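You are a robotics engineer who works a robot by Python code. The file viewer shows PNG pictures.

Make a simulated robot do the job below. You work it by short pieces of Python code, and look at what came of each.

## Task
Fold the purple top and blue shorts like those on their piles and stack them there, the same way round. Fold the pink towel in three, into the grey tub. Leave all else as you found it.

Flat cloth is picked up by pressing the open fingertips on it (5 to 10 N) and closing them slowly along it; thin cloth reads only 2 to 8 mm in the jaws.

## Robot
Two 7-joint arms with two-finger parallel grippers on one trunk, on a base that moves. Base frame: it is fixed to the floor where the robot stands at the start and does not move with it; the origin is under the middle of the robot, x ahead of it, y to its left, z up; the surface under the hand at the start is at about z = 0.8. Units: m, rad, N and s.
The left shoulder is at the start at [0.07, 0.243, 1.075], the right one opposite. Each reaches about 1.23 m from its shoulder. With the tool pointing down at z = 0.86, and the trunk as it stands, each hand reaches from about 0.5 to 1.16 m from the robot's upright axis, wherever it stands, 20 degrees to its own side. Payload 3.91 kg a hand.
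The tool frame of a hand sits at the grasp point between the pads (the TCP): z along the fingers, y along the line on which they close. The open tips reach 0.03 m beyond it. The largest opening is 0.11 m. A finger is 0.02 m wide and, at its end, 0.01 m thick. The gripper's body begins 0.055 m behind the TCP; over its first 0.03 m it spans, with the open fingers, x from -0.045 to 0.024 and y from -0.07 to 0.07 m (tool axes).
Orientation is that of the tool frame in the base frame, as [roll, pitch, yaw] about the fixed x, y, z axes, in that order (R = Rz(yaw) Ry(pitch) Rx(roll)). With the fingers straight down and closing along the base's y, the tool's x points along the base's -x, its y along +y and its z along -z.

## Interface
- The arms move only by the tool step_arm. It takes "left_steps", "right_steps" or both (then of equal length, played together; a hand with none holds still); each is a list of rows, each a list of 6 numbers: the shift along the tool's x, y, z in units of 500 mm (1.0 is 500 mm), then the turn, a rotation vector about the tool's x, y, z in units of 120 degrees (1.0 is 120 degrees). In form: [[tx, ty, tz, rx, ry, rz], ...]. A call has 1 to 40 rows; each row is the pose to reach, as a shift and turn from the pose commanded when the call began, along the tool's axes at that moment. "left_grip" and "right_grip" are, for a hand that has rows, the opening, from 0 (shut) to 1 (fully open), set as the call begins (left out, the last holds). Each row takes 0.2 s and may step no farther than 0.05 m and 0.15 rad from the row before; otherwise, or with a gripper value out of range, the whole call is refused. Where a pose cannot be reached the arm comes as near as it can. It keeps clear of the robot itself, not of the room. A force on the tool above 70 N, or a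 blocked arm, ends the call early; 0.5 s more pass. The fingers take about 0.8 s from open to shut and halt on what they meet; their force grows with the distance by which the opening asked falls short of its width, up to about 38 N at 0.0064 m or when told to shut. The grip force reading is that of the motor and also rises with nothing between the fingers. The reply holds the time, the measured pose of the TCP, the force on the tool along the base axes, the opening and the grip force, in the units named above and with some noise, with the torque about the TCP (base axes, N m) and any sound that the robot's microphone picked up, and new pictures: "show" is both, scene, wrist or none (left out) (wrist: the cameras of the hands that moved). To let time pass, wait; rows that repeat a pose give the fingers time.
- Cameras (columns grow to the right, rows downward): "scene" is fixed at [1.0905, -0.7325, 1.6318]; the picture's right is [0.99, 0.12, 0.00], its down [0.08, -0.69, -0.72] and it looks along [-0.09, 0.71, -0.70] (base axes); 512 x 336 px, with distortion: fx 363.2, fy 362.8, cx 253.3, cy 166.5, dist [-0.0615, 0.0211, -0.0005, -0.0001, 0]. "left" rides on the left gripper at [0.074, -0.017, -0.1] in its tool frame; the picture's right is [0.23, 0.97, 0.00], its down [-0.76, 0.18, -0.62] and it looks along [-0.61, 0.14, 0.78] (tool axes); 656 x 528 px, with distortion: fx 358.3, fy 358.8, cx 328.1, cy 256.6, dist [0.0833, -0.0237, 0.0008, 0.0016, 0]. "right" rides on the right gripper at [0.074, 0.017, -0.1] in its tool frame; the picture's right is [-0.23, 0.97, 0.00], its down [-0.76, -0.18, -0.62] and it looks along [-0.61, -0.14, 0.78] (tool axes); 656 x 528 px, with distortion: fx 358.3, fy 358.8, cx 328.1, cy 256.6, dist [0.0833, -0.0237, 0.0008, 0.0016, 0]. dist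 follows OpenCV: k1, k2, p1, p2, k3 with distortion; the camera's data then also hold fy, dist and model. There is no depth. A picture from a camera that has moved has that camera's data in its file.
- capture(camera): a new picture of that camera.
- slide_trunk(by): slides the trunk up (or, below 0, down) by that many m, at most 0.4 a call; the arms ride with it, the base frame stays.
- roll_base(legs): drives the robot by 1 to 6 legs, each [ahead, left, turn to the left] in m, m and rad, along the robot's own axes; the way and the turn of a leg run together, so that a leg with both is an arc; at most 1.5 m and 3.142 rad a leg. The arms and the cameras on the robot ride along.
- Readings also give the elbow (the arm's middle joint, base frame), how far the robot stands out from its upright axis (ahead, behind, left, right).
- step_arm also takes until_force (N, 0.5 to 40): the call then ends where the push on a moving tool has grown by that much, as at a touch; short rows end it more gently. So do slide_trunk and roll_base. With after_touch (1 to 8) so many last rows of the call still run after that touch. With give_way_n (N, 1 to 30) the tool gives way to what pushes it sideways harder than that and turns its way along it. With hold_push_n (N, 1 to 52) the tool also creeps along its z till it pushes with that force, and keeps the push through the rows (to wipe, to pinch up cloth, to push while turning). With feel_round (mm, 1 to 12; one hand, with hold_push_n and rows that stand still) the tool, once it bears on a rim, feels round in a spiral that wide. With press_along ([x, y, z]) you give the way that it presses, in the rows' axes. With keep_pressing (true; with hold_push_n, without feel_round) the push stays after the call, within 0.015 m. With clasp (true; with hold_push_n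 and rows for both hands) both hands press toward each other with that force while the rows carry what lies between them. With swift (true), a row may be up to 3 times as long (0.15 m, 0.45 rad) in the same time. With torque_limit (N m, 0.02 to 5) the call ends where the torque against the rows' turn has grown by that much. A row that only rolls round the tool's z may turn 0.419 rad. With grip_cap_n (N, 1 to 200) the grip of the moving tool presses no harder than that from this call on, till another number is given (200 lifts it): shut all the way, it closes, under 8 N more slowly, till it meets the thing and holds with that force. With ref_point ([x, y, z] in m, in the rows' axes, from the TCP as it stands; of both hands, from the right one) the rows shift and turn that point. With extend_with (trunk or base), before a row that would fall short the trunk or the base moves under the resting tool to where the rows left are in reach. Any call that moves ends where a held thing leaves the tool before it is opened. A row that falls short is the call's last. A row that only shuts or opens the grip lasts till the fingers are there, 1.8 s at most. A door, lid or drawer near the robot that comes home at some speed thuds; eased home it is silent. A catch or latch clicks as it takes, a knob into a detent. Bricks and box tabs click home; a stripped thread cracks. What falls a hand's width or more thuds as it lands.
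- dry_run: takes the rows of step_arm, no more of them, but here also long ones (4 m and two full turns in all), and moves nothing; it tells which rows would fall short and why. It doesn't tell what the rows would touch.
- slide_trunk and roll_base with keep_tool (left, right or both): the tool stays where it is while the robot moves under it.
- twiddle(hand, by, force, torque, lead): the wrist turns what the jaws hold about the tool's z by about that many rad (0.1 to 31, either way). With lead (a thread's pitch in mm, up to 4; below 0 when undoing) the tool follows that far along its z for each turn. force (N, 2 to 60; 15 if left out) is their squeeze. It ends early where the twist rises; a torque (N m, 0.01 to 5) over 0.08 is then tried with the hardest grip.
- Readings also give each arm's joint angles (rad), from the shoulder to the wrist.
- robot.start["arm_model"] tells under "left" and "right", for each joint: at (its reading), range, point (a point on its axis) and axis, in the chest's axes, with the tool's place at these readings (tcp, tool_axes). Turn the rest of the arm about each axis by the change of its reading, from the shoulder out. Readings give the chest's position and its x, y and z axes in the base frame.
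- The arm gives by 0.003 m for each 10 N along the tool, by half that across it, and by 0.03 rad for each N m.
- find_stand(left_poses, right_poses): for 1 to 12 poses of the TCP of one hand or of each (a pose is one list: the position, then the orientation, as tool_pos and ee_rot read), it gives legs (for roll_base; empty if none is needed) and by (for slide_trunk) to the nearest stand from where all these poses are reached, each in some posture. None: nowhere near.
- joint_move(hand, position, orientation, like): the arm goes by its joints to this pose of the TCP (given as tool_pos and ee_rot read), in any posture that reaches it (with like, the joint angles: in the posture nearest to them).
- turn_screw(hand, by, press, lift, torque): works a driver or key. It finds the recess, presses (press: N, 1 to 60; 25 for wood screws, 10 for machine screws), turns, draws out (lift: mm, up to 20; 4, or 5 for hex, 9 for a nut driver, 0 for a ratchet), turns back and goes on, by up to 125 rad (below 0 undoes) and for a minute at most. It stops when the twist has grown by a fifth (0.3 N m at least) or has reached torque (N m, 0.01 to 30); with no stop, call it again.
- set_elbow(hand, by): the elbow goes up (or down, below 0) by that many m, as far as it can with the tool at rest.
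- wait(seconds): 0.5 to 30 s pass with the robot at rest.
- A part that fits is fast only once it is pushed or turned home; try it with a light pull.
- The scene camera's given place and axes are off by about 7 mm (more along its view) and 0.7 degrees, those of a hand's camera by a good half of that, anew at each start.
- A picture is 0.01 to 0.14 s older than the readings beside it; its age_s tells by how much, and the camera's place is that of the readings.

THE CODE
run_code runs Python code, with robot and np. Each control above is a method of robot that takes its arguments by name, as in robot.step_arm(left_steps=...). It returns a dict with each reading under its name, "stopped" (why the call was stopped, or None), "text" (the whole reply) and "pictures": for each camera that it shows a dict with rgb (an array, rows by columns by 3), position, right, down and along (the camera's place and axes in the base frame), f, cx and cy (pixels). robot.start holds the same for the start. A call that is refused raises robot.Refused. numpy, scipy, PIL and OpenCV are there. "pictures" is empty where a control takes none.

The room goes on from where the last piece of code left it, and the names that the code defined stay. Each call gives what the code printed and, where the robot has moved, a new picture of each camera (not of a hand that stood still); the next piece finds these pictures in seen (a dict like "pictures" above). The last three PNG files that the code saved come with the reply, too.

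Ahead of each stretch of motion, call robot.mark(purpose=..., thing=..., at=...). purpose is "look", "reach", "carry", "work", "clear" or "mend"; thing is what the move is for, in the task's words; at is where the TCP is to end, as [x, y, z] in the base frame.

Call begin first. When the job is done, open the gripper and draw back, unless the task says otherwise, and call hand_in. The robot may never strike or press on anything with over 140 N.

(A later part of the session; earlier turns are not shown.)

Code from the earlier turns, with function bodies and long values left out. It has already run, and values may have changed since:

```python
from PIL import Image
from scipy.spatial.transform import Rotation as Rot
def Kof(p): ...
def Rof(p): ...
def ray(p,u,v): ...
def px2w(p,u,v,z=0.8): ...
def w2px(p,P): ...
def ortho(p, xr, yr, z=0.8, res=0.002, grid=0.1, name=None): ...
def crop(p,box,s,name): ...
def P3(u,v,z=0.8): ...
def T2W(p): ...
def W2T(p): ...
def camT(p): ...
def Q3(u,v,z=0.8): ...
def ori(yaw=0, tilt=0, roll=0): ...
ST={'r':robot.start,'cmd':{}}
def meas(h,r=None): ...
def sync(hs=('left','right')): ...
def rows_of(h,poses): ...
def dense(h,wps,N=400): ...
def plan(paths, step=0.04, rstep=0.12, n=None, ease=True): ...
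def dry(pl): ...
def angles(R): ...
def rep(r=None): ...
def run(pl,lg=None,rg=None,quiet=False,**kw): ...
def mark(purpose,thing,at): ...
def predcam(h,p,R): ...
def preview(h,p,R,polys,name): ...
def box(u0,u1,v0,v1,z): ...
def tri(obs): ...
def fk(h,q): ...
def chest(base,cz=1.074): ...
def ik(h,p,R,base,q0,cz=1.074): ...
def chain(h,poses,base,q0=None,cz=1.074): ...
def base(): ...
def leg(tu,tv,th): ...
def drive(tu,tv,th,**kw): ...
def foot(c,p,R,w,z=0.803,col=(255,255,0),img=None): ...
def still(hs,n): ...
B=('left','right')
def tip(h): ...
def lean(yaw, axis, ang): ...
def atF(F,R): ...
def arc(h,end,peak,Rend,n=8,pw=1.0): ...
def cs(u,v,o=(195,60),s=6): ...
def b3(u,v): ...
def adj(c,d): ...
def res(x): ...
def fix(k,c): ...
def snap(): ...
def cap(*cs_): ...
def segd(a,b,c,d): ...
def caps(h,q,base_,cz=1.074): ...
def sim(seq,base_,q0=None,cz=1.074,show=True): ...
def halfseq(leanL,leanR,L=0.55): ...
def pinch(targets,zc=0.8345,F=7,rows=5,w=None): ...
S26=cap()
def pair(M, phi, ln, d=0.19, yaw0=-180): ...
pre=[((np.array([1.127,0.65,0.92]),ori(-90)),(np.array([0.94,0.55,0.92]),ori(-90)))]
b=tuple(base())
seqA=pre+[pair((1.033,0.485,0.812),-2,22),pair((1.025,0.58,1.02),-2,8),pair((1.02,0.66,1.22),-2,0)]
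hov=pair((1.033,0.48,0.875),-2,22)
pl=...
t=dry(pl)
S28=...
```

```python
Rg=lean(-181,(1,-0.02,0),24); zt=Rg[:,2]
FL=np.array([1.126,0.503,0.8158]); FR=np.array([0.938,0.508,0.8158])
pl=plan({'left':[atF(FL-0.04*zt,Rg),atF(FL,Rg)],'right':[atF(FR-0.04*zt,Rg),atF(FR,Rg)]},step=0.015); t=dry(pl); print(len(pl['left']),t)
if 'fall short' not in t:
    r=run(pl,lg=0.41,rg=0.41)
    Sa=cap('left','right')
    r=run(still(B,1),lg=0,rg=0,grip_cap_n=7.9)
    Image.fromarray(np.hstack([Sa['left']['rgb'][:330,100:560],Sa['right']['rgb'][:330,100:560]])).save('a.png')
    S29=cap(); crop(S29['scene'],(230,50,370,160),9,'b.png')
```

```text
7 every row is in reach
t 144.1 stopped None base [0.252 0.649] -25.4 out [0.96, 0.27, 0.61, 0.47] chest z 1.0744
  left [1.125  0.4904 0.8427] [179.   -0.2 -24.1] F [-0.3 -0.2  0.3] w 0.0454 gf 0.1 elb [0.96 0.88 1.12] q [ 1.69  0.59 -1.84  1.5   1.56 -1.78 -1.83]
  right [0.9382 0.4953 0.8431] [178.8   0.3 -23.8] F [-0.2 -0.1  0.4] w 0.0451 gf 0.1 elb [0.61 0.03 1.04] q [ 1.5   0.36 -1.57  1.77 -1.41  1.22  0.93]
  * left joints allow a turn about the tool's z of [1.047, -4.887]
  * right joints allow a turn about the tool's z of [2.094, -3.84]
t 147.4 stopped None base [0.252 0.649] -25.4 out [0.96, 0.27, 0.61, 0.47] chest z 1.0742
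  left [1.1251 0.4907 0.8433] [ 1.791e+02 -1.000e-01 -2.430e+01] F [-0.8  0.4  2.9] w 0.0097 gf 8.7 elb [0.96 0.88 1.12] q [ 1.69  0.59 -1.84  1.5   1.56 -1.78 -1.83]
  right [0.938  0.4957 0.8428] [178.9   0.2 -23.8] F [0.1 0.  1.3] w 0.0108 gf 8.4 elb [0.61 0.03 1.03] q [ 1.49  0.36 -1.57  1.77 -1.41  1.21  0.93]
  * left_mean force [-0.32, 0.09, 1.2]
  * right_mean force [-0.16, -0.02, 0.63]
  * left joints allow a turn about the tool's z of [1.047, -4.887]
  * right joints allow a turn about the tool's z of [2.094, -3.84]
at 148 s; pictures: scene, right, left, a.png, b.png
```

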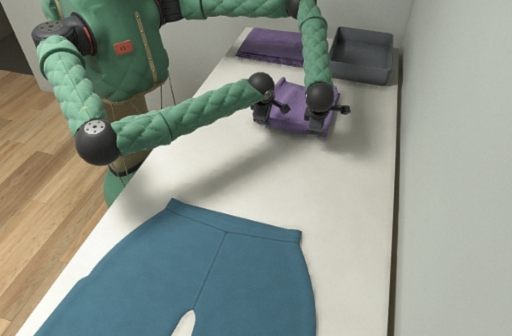

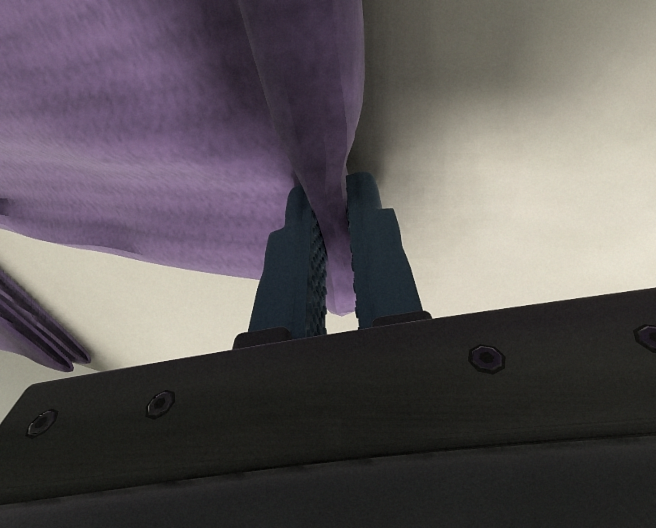

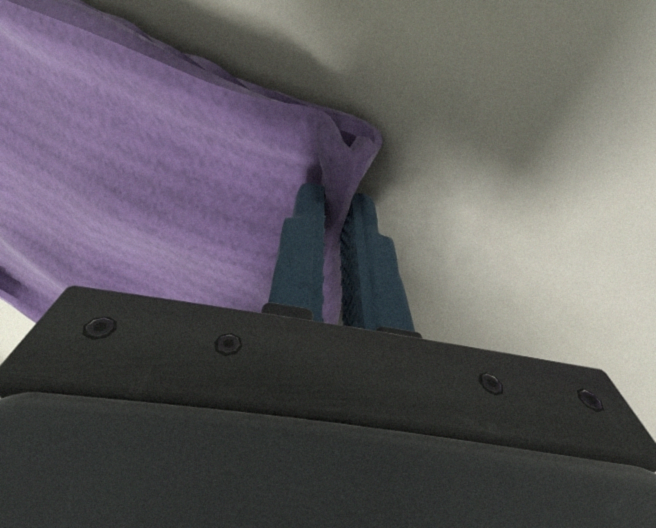

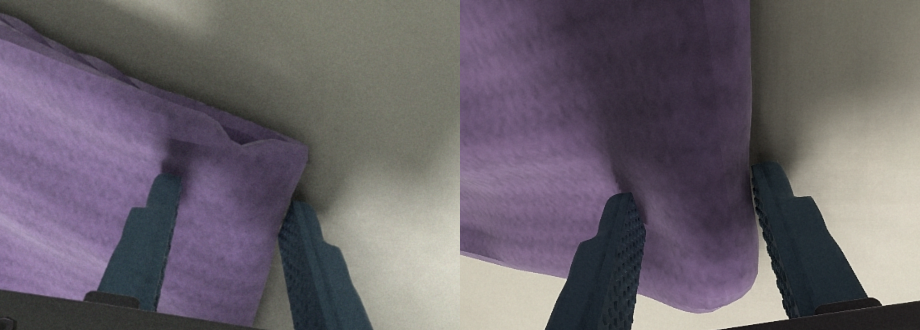

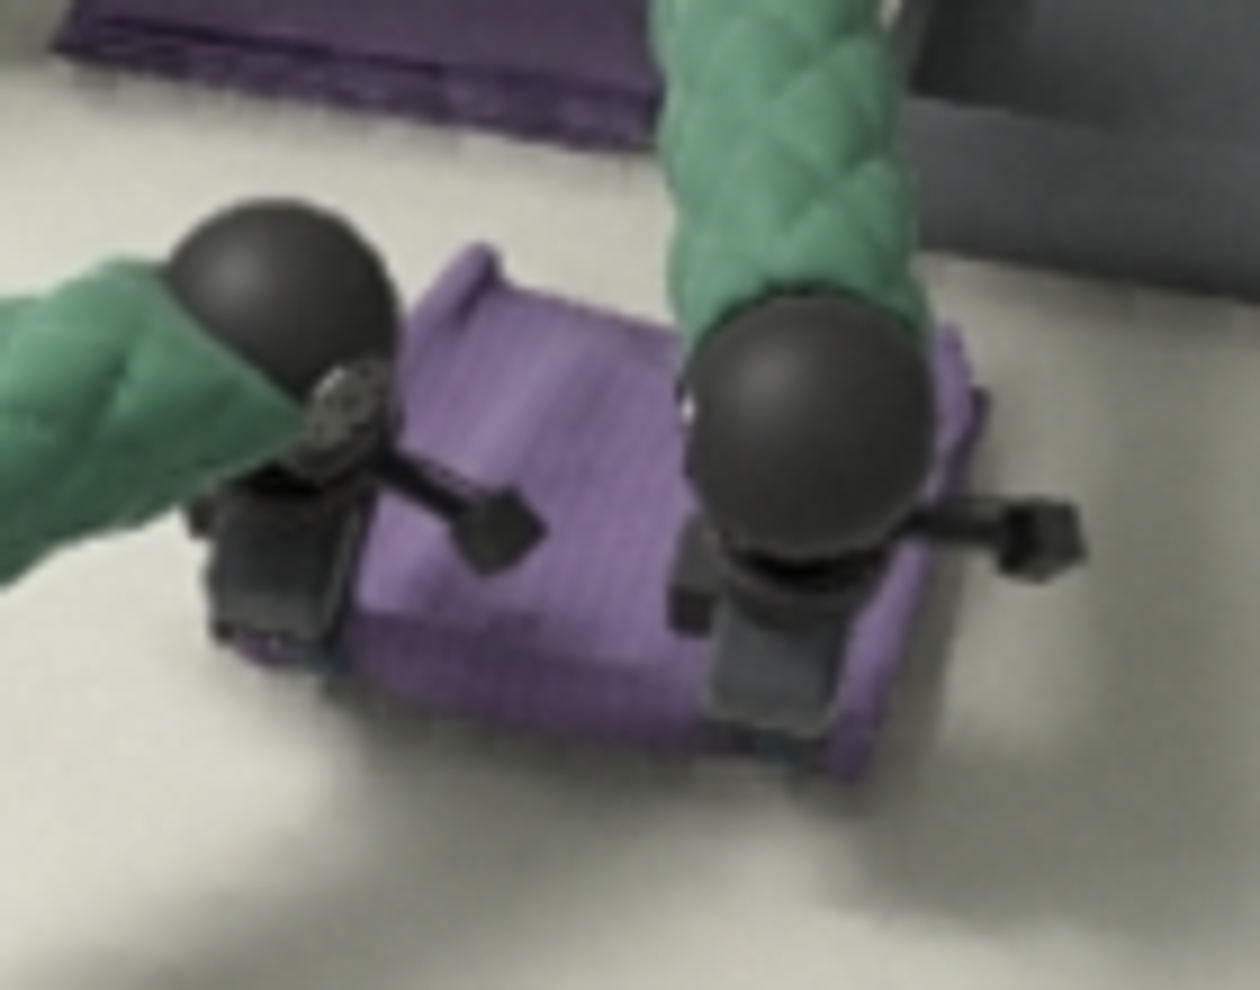

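```python
def pairs(lst,**kw):
    ps=[pair(*a,**kw) for a in lst]; return {'left':[p[0] for p in ps],'right':[p[1] for p in ps]}
pl=plan(pairs([((1.032,0.52,0.88),-1.5,20),((1.03,0.57,1.0),-1,12),((1.025,0.63,1.12),0,4),((1.02,0.67,1.195),2,0)],d=0.19),step=0.035); t=dry(pl); print(len(pl['left']),t)
if 'fall short' not in t:
    mark('carry','purple top',(0.67,1.197,0.87))
    r=run(pl,lg=0,rg=0,grip_cap_n=200)
    S30=cap(); crop(S30['scene'],(220,0,400,150),7,'b.png')
```

```text
15 every row is in reach
t 153.5 stopped None base [0.252 0.649] -25.4 out [0.85, 0.27, 0.75, 0.31] chest z 1.0741
  left [1.1138 0.6732 1.225 ] [-178.1   -0.2   -0.4] F [-0.2  0.6 -0.4] w 0.0069 gf 30.4 elb [0.87 1.08 1.25] q [ 2.09  0.94 -1.64  1.59  1.88 -1.91 -1.97]
  right [0.927  0.6669 1.2243] [-1.778e+02  1.000e-01 -0.000e+00] F [ 0.7  0.  -0.3] w 0.0078 gf 24.2 elb [0.67 0.24 1.32] q [ 2.03 -0.03 -1.41  1.45 -1.13  1.74  1.08]
  * left joints allow a turn about the tool's z of [1.047, -5.061]
  * right joints allow a turn about the tool's z of [2.443, -4.014]
at 154 s; pictures: scene, right, left, b.png
```

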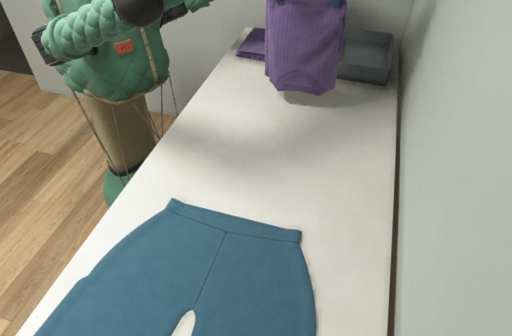

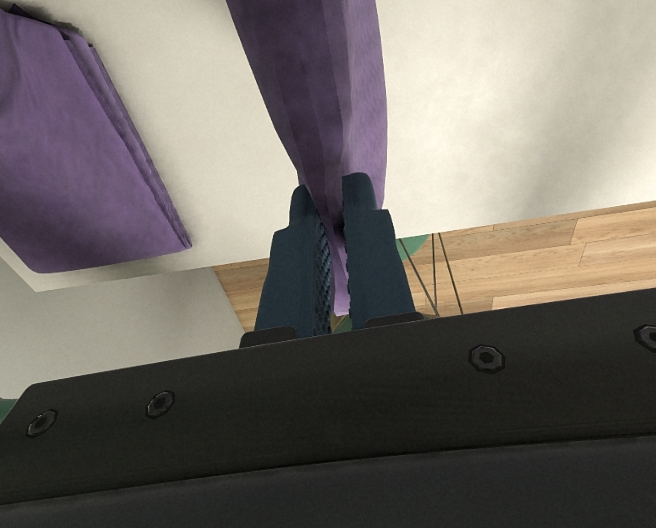

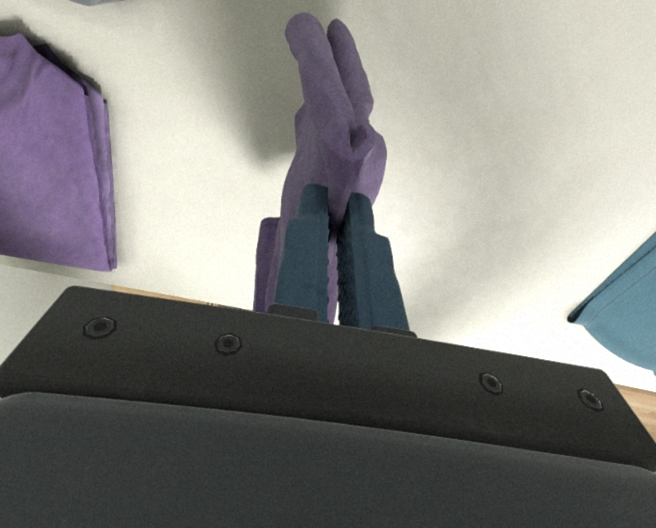

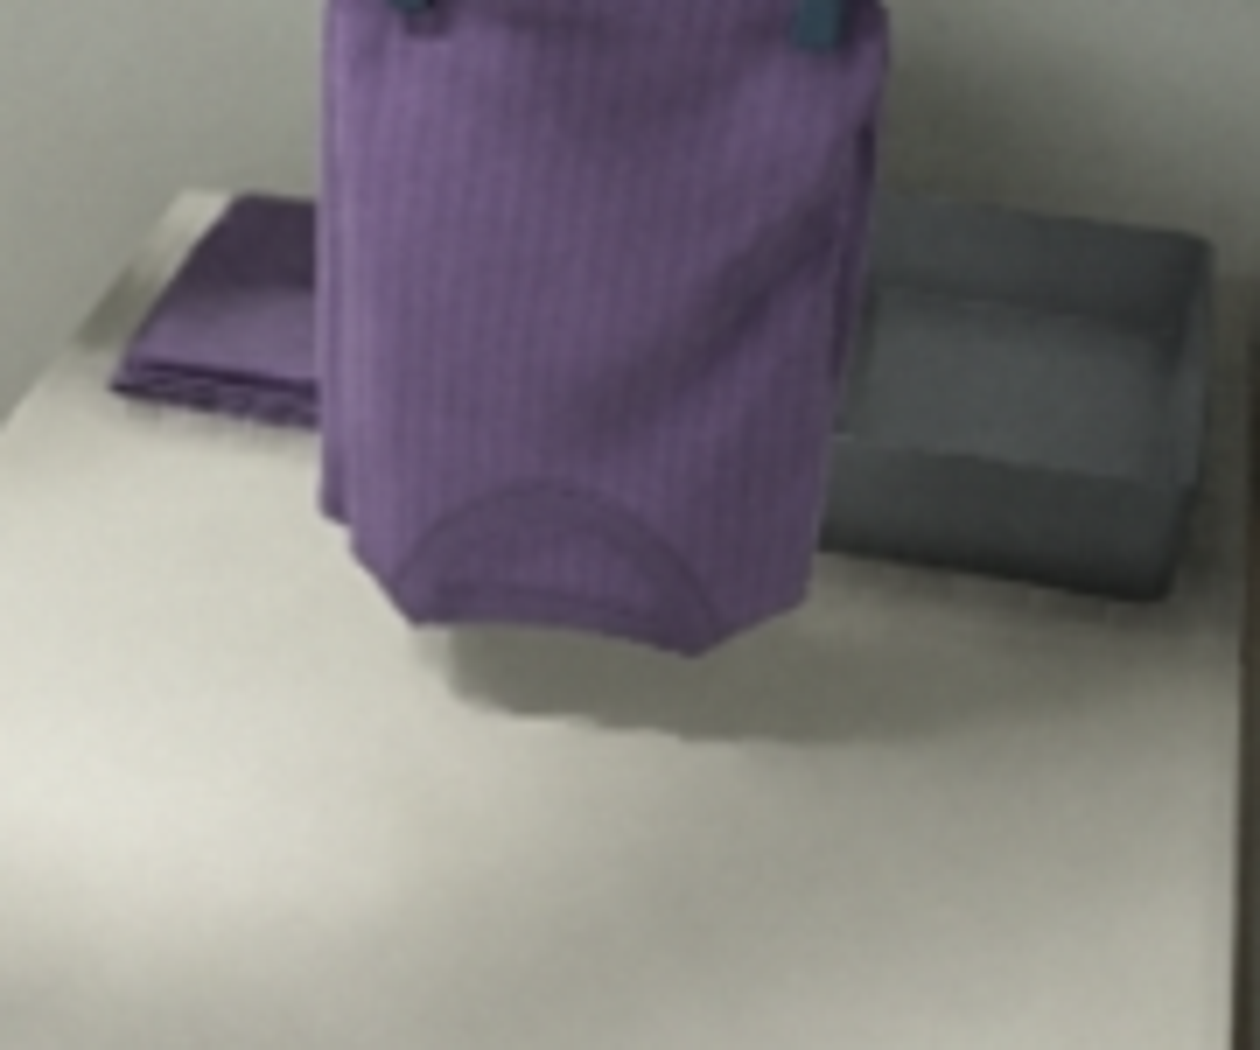

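```python
def onv(c,u,v,vv):
    d=ray(c,u,v); o=c['position']; return o+d*(vv-o[1])/d[1]
for nme,(u,v),vv in(('neck near',(415,625),0.66),('neck far',(697,657),0.66),('sh near',(352,550),0.66),('sh far',(808,598),0.66),('hem near',(322,510),0.69),('tipR',(415,12),0.66),('tipL',(818,50),0.665),('edge near top',(325,20),0.67),('edge far top',(888,40),0.67)):
    print(nme,onv(S30['scene'],*cs(u,v,(220,0),7),vv).round(3))
print('pile',[px2w(S30['left'],u,v,0.825)[:2].round(3).tolist() for u,v in((115,268),(105,98),(20,35))],[px2w(S30['right'],u,v,0.83)[:2].round(3).tolist() for u,v in((190,246),(35,272),(92,42))])
```

```text
neck near [0.948 0.66  0.863]
neck far [1.104 0.66  0.871]
sh near [0.911 0.66  0.904]
sh far [1.157 0.66  0.917]
hem near [0.886 0.69  0.908]
tipR [0.933 0.66  1.194]
tipL [1.119 0.665 1.195]
edge near top [0.887 0.67  1.182]
edge far top [1.149 0.67  1.202]
pile [[0.679, 0.958], [0.981, 0.942], [1.027, 1.027]] [[0.681, 0.959], [0.678, 1.245], [0.979, 0.939]]
at 154 s; pictures: none, as the robot has not moved
```

```python
r=drive(0.27,0.45,23)
S31=cap(); crop(S31['scene'],(200,0,400,120),7,'b.png')
```

```text
t 158.0 stopped None base [0.269 0.45 ] 22.5 out [0.85, 0.27, 0.75, 0.31] chest z 1.0741
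  left [0.8311 1.1016 1.224 ] [-1.306e+02 -2.000e-01  1.000e-01] F [-0.2 -0.3 -0.2] w 0.0066 gf 28.9 elb [0.37 1.2  1.25] q [ 2.09  0.94 -1.64  1.59  1.88 -1.91 -1.97]
  right [0.7099 0.9597 1.2233] [-1.303e+02  1.000e-01  1.000e-01] F [ 0.4  0.7 -0.4] w 0.0076 gf 23.5 elb [0.85 0.48 1.32] q [ 2.03 -0.03 -1.41  1.45 -1.13  1.74  1.08]
at 158 s; pictures: scene, right, left, b.png
```

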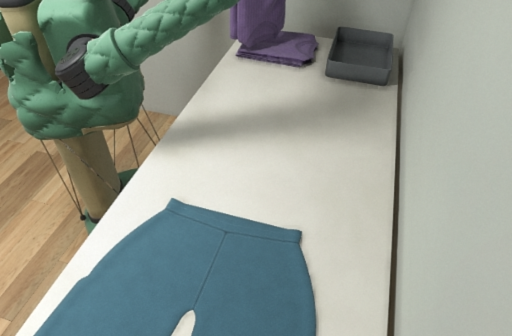

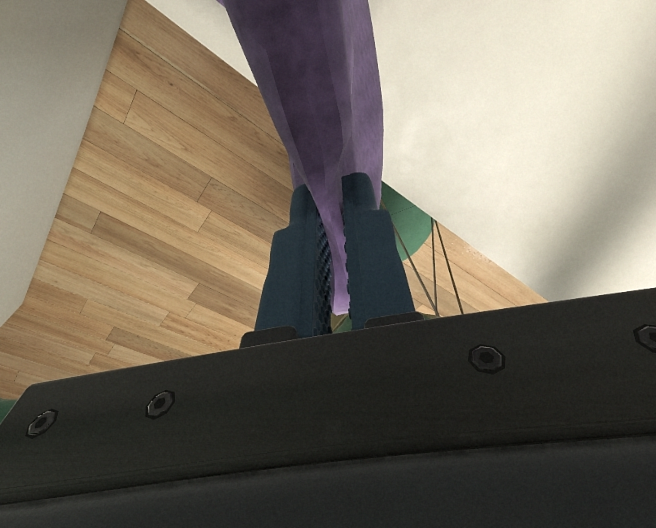

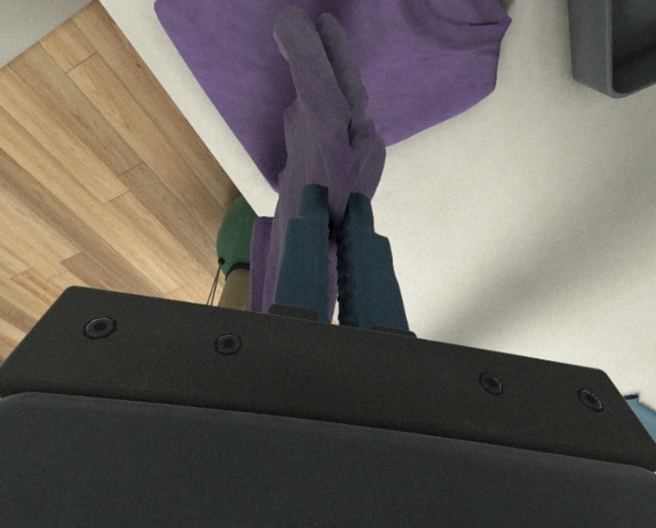

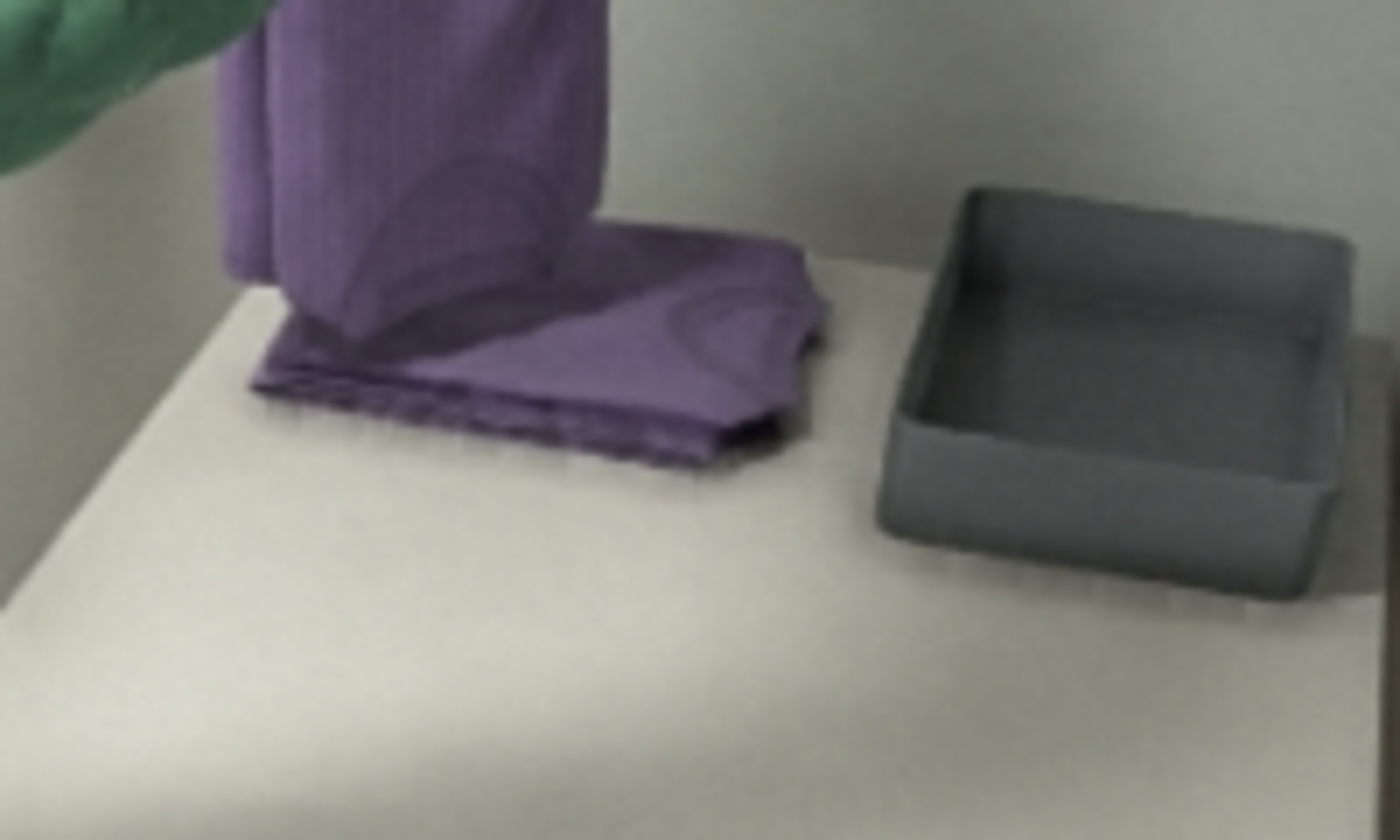

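```python
vv=1.098
pl=plan(pairs([((0.92,1.075,1.20),76,-3),((1.03,vv,1.19),90,-8),((1.04,vv,1.158),90,-10),((1.008,vv,1.12),90,-14),((0.85,vv,1.0),90,-30),((0.752,vv,0.908),90,-41),((0.703,vv,0.860),90,-47)],d=0.188),step=0.028); t=dry(pl); print(len(pl['left']),t)
if 'fall short' not in t:
    k=[i for i,(p,R) in enumerate(pl['left']) if p[2]+0.03*R[2,2]<1.03][0]; print(k)
    r=run({h:p[:k+1] for h,p in pl.items()})
    rest={h:p[k+1:] for h,p in pl.items()}
    S32=cap(); crop(S32['scene'],(200,0,400,120),7,'b.png')
```

```text
32 every row is in reach
21
t 165.7 stopped None base [0.269 0.45 ] 22.4 out [0.86, 0.27, 0.82, 0.31] chest z 1.0732
  left [0.8622 1.193  1.0489] [-90.   -0.1  27.2] F [ 0.2 -0.3 -0.4] w 0.0063 gf 28.5 elb [0.28 1.23 1.14] q [ 1.88  1.17 -1.68  1.73  1.62 -1.26 -1.38]
  right [0.8618 1.0039 1.049 ] [-90.1  -0.1  26.9] F [ 0.3  1.3 -0.5] w 0.0076 gf 22.4 elb [0.86 0.5  1.27] q [ 1.95 -0.06 -1.72  1.44 -1.63  1.58  0.29]
  * left joints allow a turn about the tool's z of [1.571, -4.363]
  * right joints allow a turn about the tool's z of [2.793, -3.142]
at 166 s; pictures: scene, right, left, b.png
```

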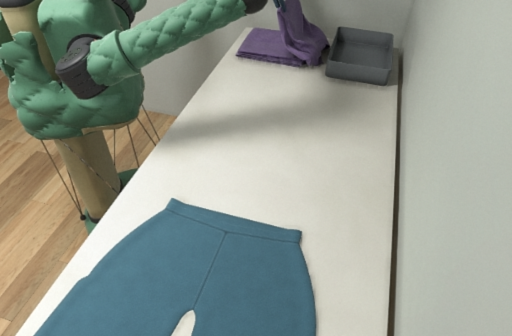

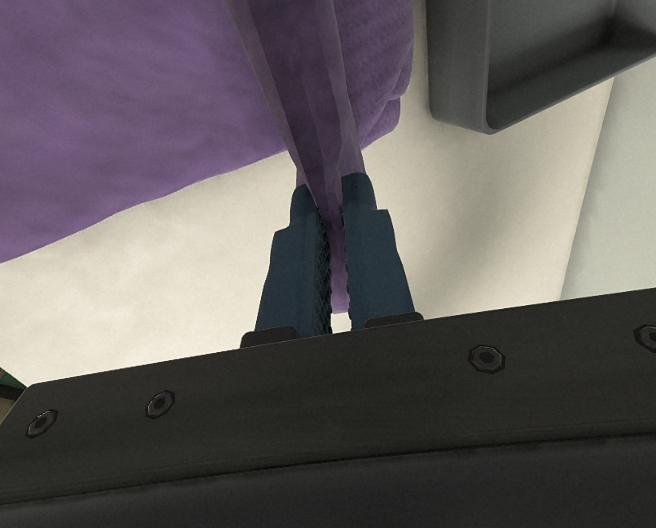

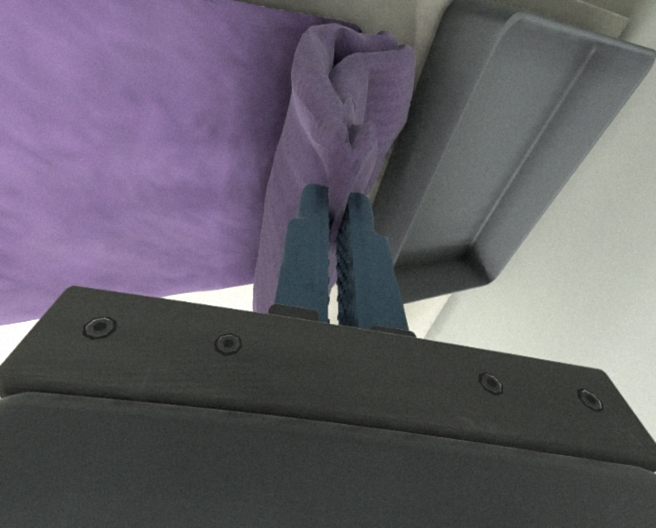

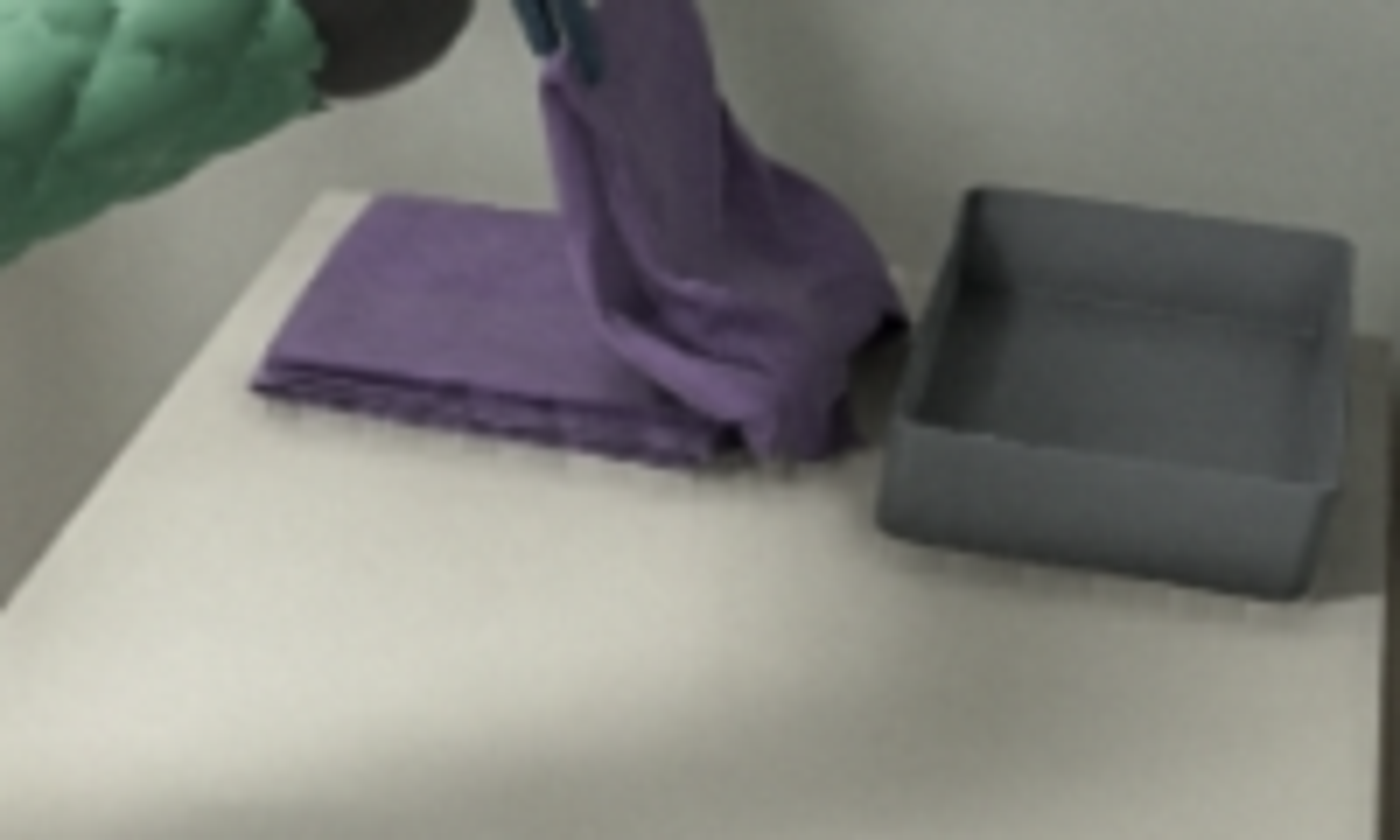

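```python
pl=plan(pairs([((0.79,vv,0.962),90,-36),((0.73,vv,0.90),90,-43),((0.702,vv,0.860),90,-47)],d=0.188),step=0.025); t=dry(pl); print(len(pl['left']),t)
if 'fall short' not in t:
    r=run(pl)
    S33=cap(); crop(S33['scene'],(200,0,400,120),7,'b.png')
```

```text
13 every row is in reach
t 170.1 stopped None base [0.269 0.45 ] 22.4 out [0.7, 0.27, 0.87, 0.32] chest z 1.074
  left [0.6794 1.1928 0.8805] [-89.8   0.2  47. ] F [-0.1 -0.1  0.2] w 0.0063 gf 27.8 elb [0.04 1.2  1.07] q [ 1.62  1.64 -1.73  2.13  1.36 -0.66 -1.39]
  right [0.6793 1.0034 0.8812] [-90.1   0.2  46.7] F [ 0.5  1.3 -0.4] w 0.0074 gf 22.9 elb [0.79 0.62 1.24] q [ 1.92 -0.33 -1.92  1.66 -1.86  1.66  0.8 ]
  * left joints allow a turn about the tool's z of [1.571, -4.363]
  * right joints allow a turn about the tool's z of [2.269, -1.222]
at 170 s; pictures: scene, right, left, b.png
```

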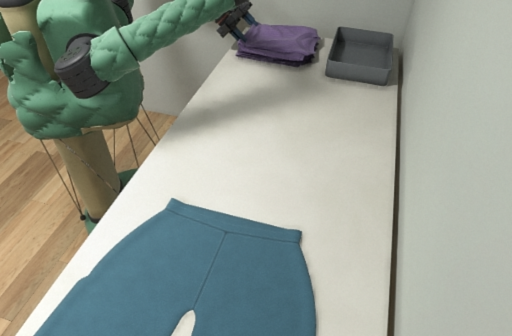

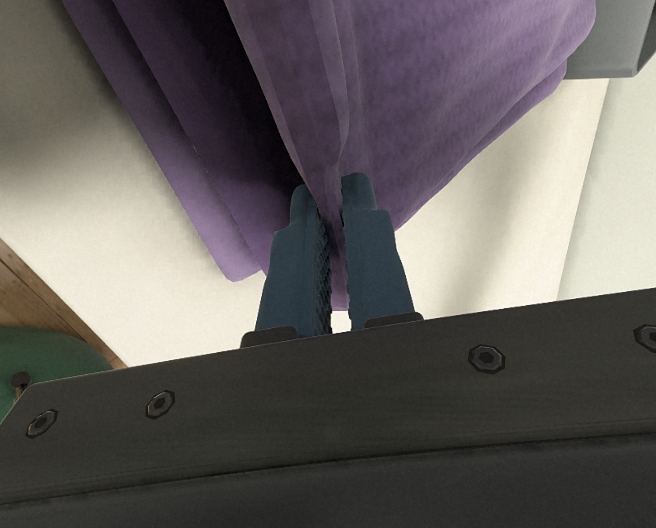

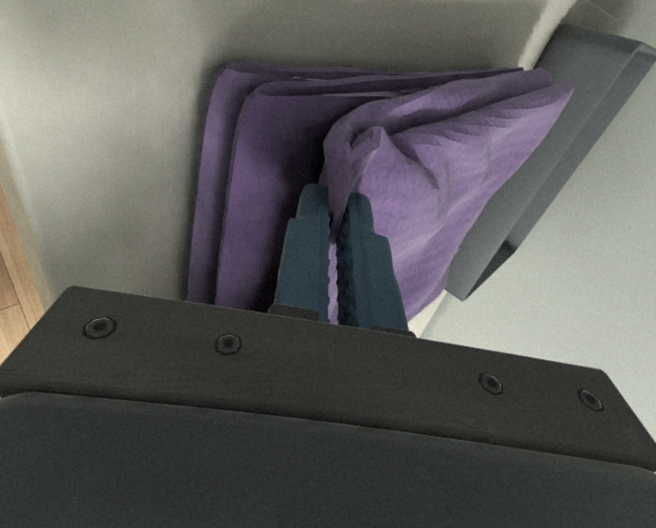

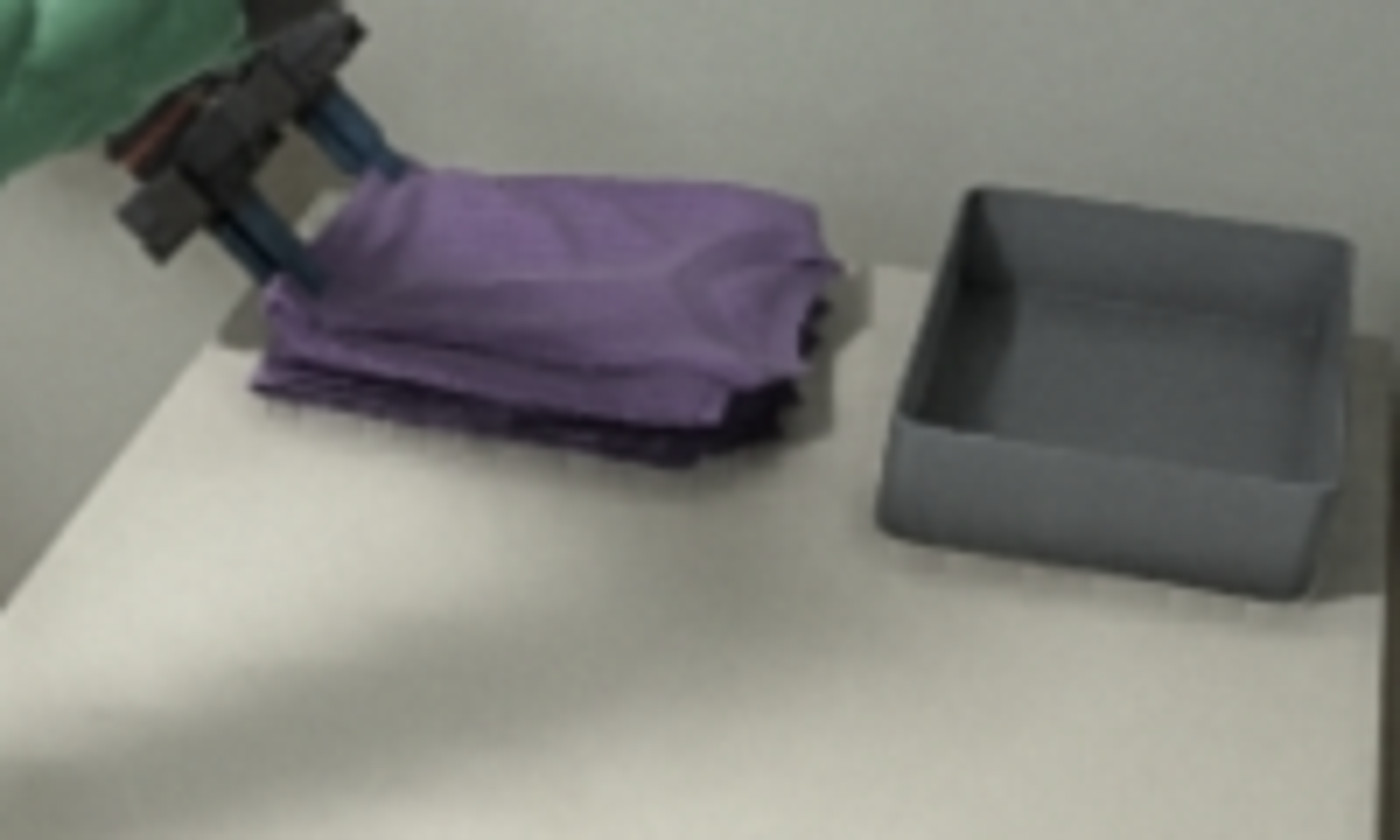

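```python
print('pkg left edge',[px2w(S33['left'],u,v,0.845)[:2].round(3).tolist() for u,v in((365,103),(450,85),(540,70))])
print('pile left edge',[px2w(S33['left'],u,v,0.825)[:2].round(3).tolist() for u,v in((255,88),(380,80),(520,68))])
print('pkg right edge',[px2w(S33['right'],u,v,0.845)[:2].round(3).tolist() for u,v in((396,230),(480,155),(562,85))])
pl={}
for h in B:
    p,R=ST['cmd'][h]; pl[h]=[]
    for a,z,b in [(0,0.0,0),(0.002,0.001,0),(0.012,0.004,0),(0.026,0.009,0),(0.042,0.017,1),(0.054,0.032,4),(0.06,0.055,9),(0.06,0.08,15)]:
        F=p+0.03*R[:,2]+np.array([-a,0,z]); pl[h].append(atF(F,Rot.from_rotvec([0,np.radians(b),0]).as_matrix()@R))
print(angles(pl['left'][-1][1])); t=dry(pl); print(t)
if 'fall short' not in t:
    mark('clear','purple top',pl['left'][-1][0])
    r=run(pl,lg=0.27,rg=0.27)
    S34=cap(); crop(S34['scene'],(200,0,400,120),7,'b.png')
```

```text
pkg left edge [[0.73, 1.227], [0.806, 1.233], [0.961, 1.24]]
pile left edge [[0.686, 1.227], [0.767, 1.229], [0.977, 1.236]]
pkg right edge [[0.757, 0.947], [0.862, 0.944], [1.016, 0.937]]
[-90.   0.  32.]
every row is in reach
t 173.2 stopped None base [0.269 0.45 ] 22.4 out [0.65, 0.27, 0.87, 0.32] chest z 1.0746
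  left [0.6275 1.1921 0.9656] [-89.9   0.1  32.1] F [0.1 0.2 0. ] w 0.0293 gf 0.0 elb [0.03 1.2  1.07] q [ 1.77  1.66 -1.63  2.15  1.56 -1.13 -1.46]
  right [0.6268 1.0025 0.9653] [-90.2  -0.2  31.9] F [ 0.5  1.  -0.3] w 0.0294 gf 0.0 elb [0.8  0.6  1.25] q [ 1.93 -0.26 -1.71  1.68 -1.67  1.67  0.73]
  * left joints allow a turn about the tool's z of [1.396, -4.363]
  * right joints allow a turn about the tool's z of [2.269, -3.665]
at 173 s; pictures: scene, right, left, b.png
```

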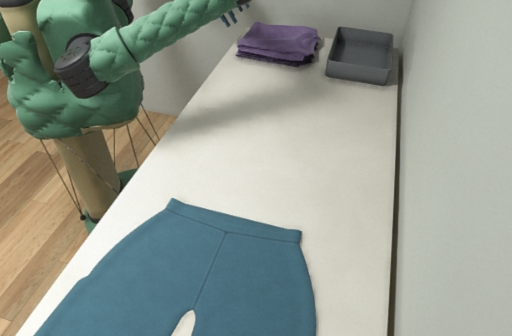

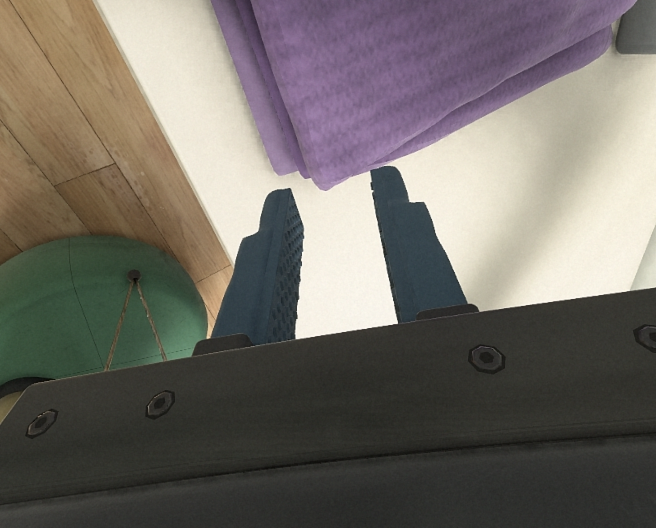

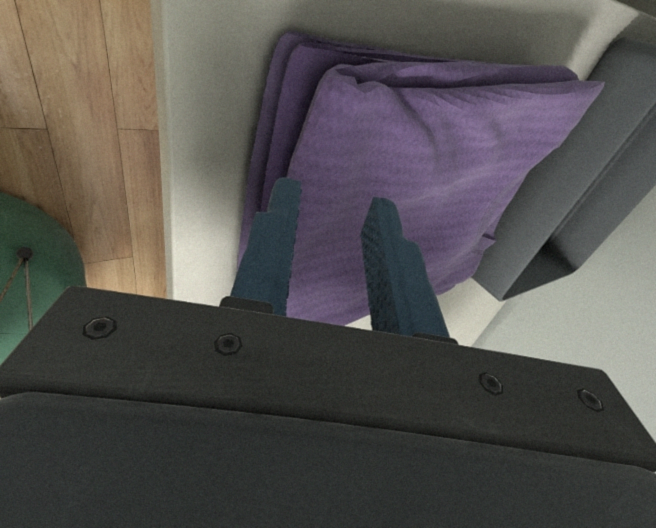

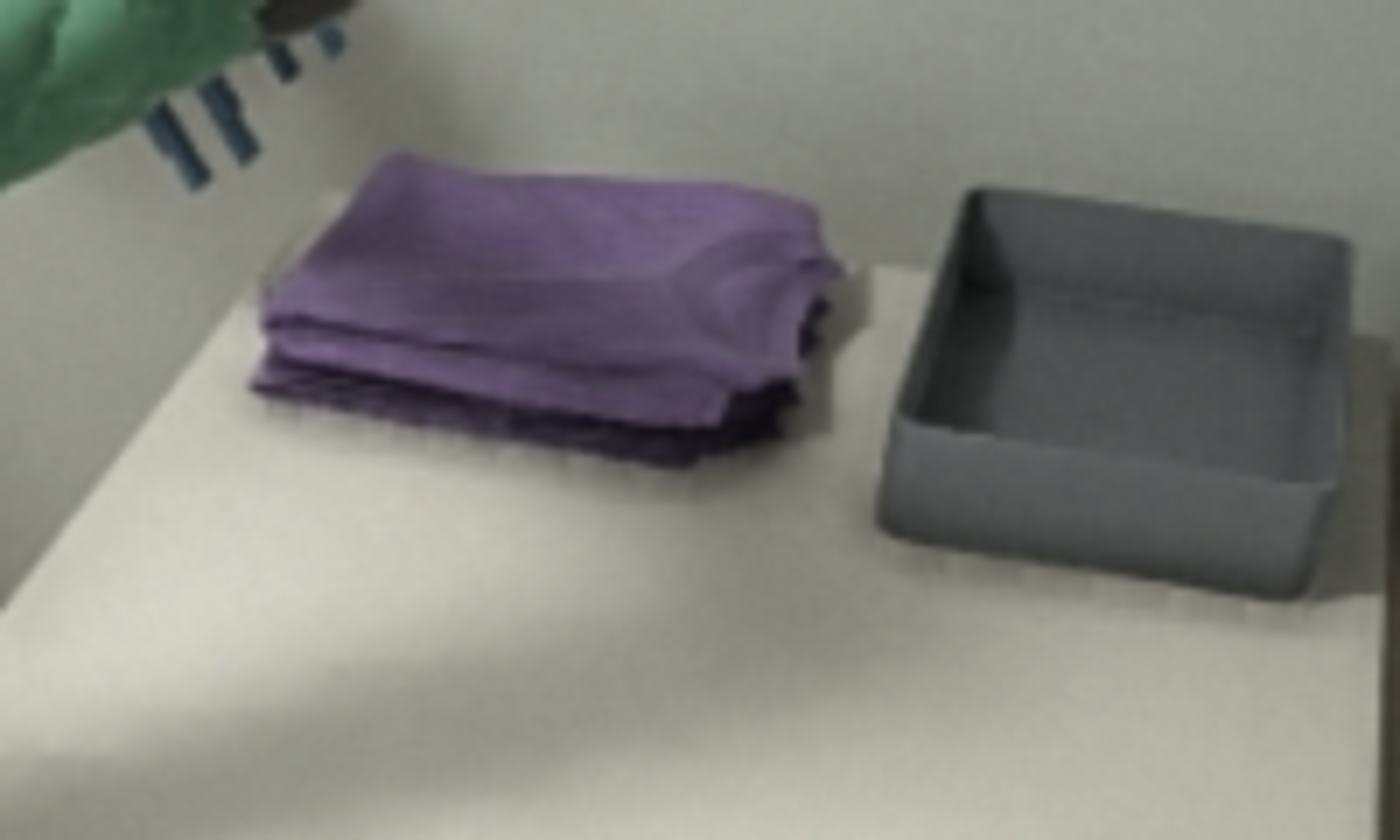

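```python
o=(200,0)
print('fold left',tri([(S34['left'],333,68),(S34['scene'],*cs(398,155,o,7))]))
print('fold right',tri([(S34['right'],322,189),(S34['scene'],*cs(268,295,o,7))]))
print('shoulder left',tri([(S34['left'],604,83),(S34['scene'],*cs(812,208,o,7))]))
print('hem right',tri([(S34['right'],608,54),(S34['scene'],*cs(718,424,o,7))]))
print('neck R',tri([(S34['left'],481,262),(S34['scene'],*cs(800,372,o,7))]))
crop(S34['left'],(230,20,630,330),3,'a.png')
```

```text
fold left (array([0.68903528, 1.22842968, 0.86707671]), [0.0058, 0.0058])
fold right (array([0.6733101 , 0.97579465, 0.87404761]), [0.0046, 0.0046])
shoulder left (array([0.99684818, 1.23671176, 0.86481969]), [0.0006, 0.0006])
hem right (array([0.98931741, 0.94523265, 0.84868897]), [0.0041, 0.0041])
neck R (array([1.02528319, 0.99581845, 0.85609915]), [0.0062, 0.0062])
at 173 s; pictures: a.png
```

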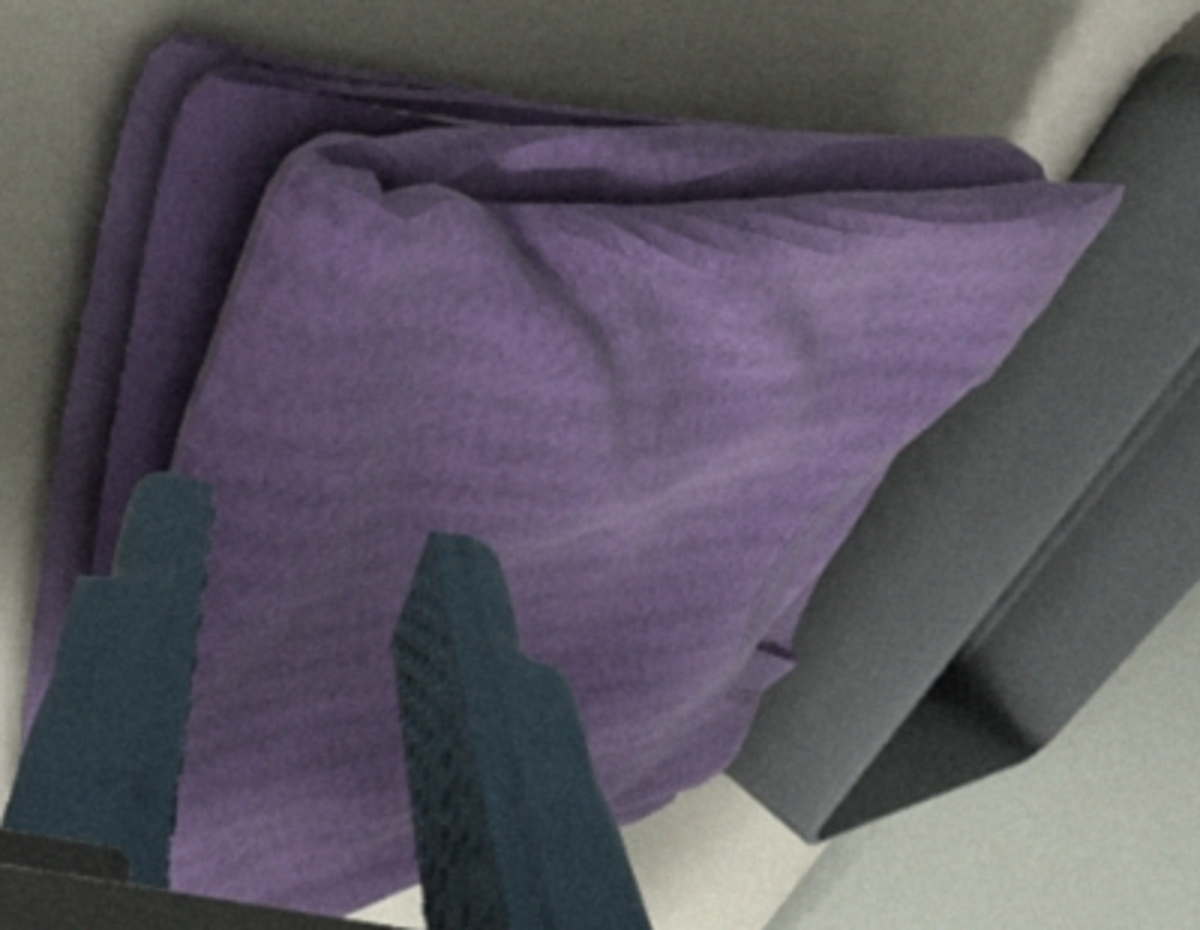

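```python
Rv=ori(-90)
pl=plan({'left':[((0.70,1.19,0.945),ori(-90,0,8)),((0.722,1.188,0.893),Rv)],'right':[((0.695,1.005,0.945),ori(-90,0,8)),((0.718,1.005,0.893),Rv)]},step=0.03); t=dry(pl); print(len(pl['left']),t)
if 'fall short' not in t:
    mark('work','purple top',(0.722,1.188,0.872))
    r=run(pl,lg=0.45,rg=0.45,quiet=True)
    r=run({h:[(ST['cmd'][h][0]-[0,0,0.005*i],Rv) for i in range(1,7)] for h in B},until_force=5)
    pl=plan({h:[(ST['cmd'][h][0]+[0,0,0.04],Rv),(ST['cmd'][h][0]+[0.0,-0.02,0.12],Rv)] for h in B},step=0.04)
    mark('clear','purple top',pl['left'][-1][0])
    r=run(pl)
    S35=cap(); crop(S35['scene'],(200,0,400,120),7,'b.png')
```

```text
8 every row is in reach
t 177.5 stopped stopped in row 5 (left hand): the force on the tool changed by as much as was asked; the commanded pose now lies on the row's line, as far along as the tool got base [0.269 0.45 ] 22.4 out [0.76, 0.27, 0.84, 0.31] chest z 1.0738
  left [0.7216 1.1886 0.879 ] [-90.2   0.1   0.3] F [-0.1 -1.4  4.1] w 0.0491 gf 0.1 elb [0.22 1.24 1.09] q [ 1.69  1.3  -1.7   1.88  1.59 -1.53 -1.38]
  right [0.7175 1.0044 0.8797] [-90.    0.1   0.1] F [0.2 0.5 3.5] w 0.0494 gf 0.5 elb [0.89 0.53 1.11] q [ 1.65 -0.09 -1.64  1.54 -1.5   1.49  0.44]
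  * left joints allow a turn about the tool's z of [1.571, -4.363]
  * right joints allow a turn about the tool's z of [2.618, -3.316]
  * stopped in row 5 (left hand) the force on the tool changed by as much as was asked; the commanded pose now lies on the row's line, as far along as the tool got
t 179.9 stopped None base [0.269 0.45 ] 22.4 out [0.75, 0.27, 0.84, 0.31] chest z 1.074
  left [0.7222 1.1676 0.9981] [-89.7  -0.1  -0.4] F [ 0.1 -0.1  0.1] w 0.0493 gf 0.1 elb [0.23 1.24 1.12] q [ 1.82  1.27 -1.63  1.89  1.69 -1.72 -1.33]
  right [0.7171 0.9844 0.9989] [-90.   -0.3   0. ] F [0.3 0.5 0.3] w 0.0494 gf 0.1 elb [0.89 0.51 1.18] q [ 1.76 -0.05 -1.53  1.57 -1.4   1.59  0.44]
  * left joints allow a turn about the tool's z of [1.571, -4.363]
  * right joints allow a turn about the tool's z of [2.618, -3.316]
at 180 s; pictures: scene, right, left, b.png
```

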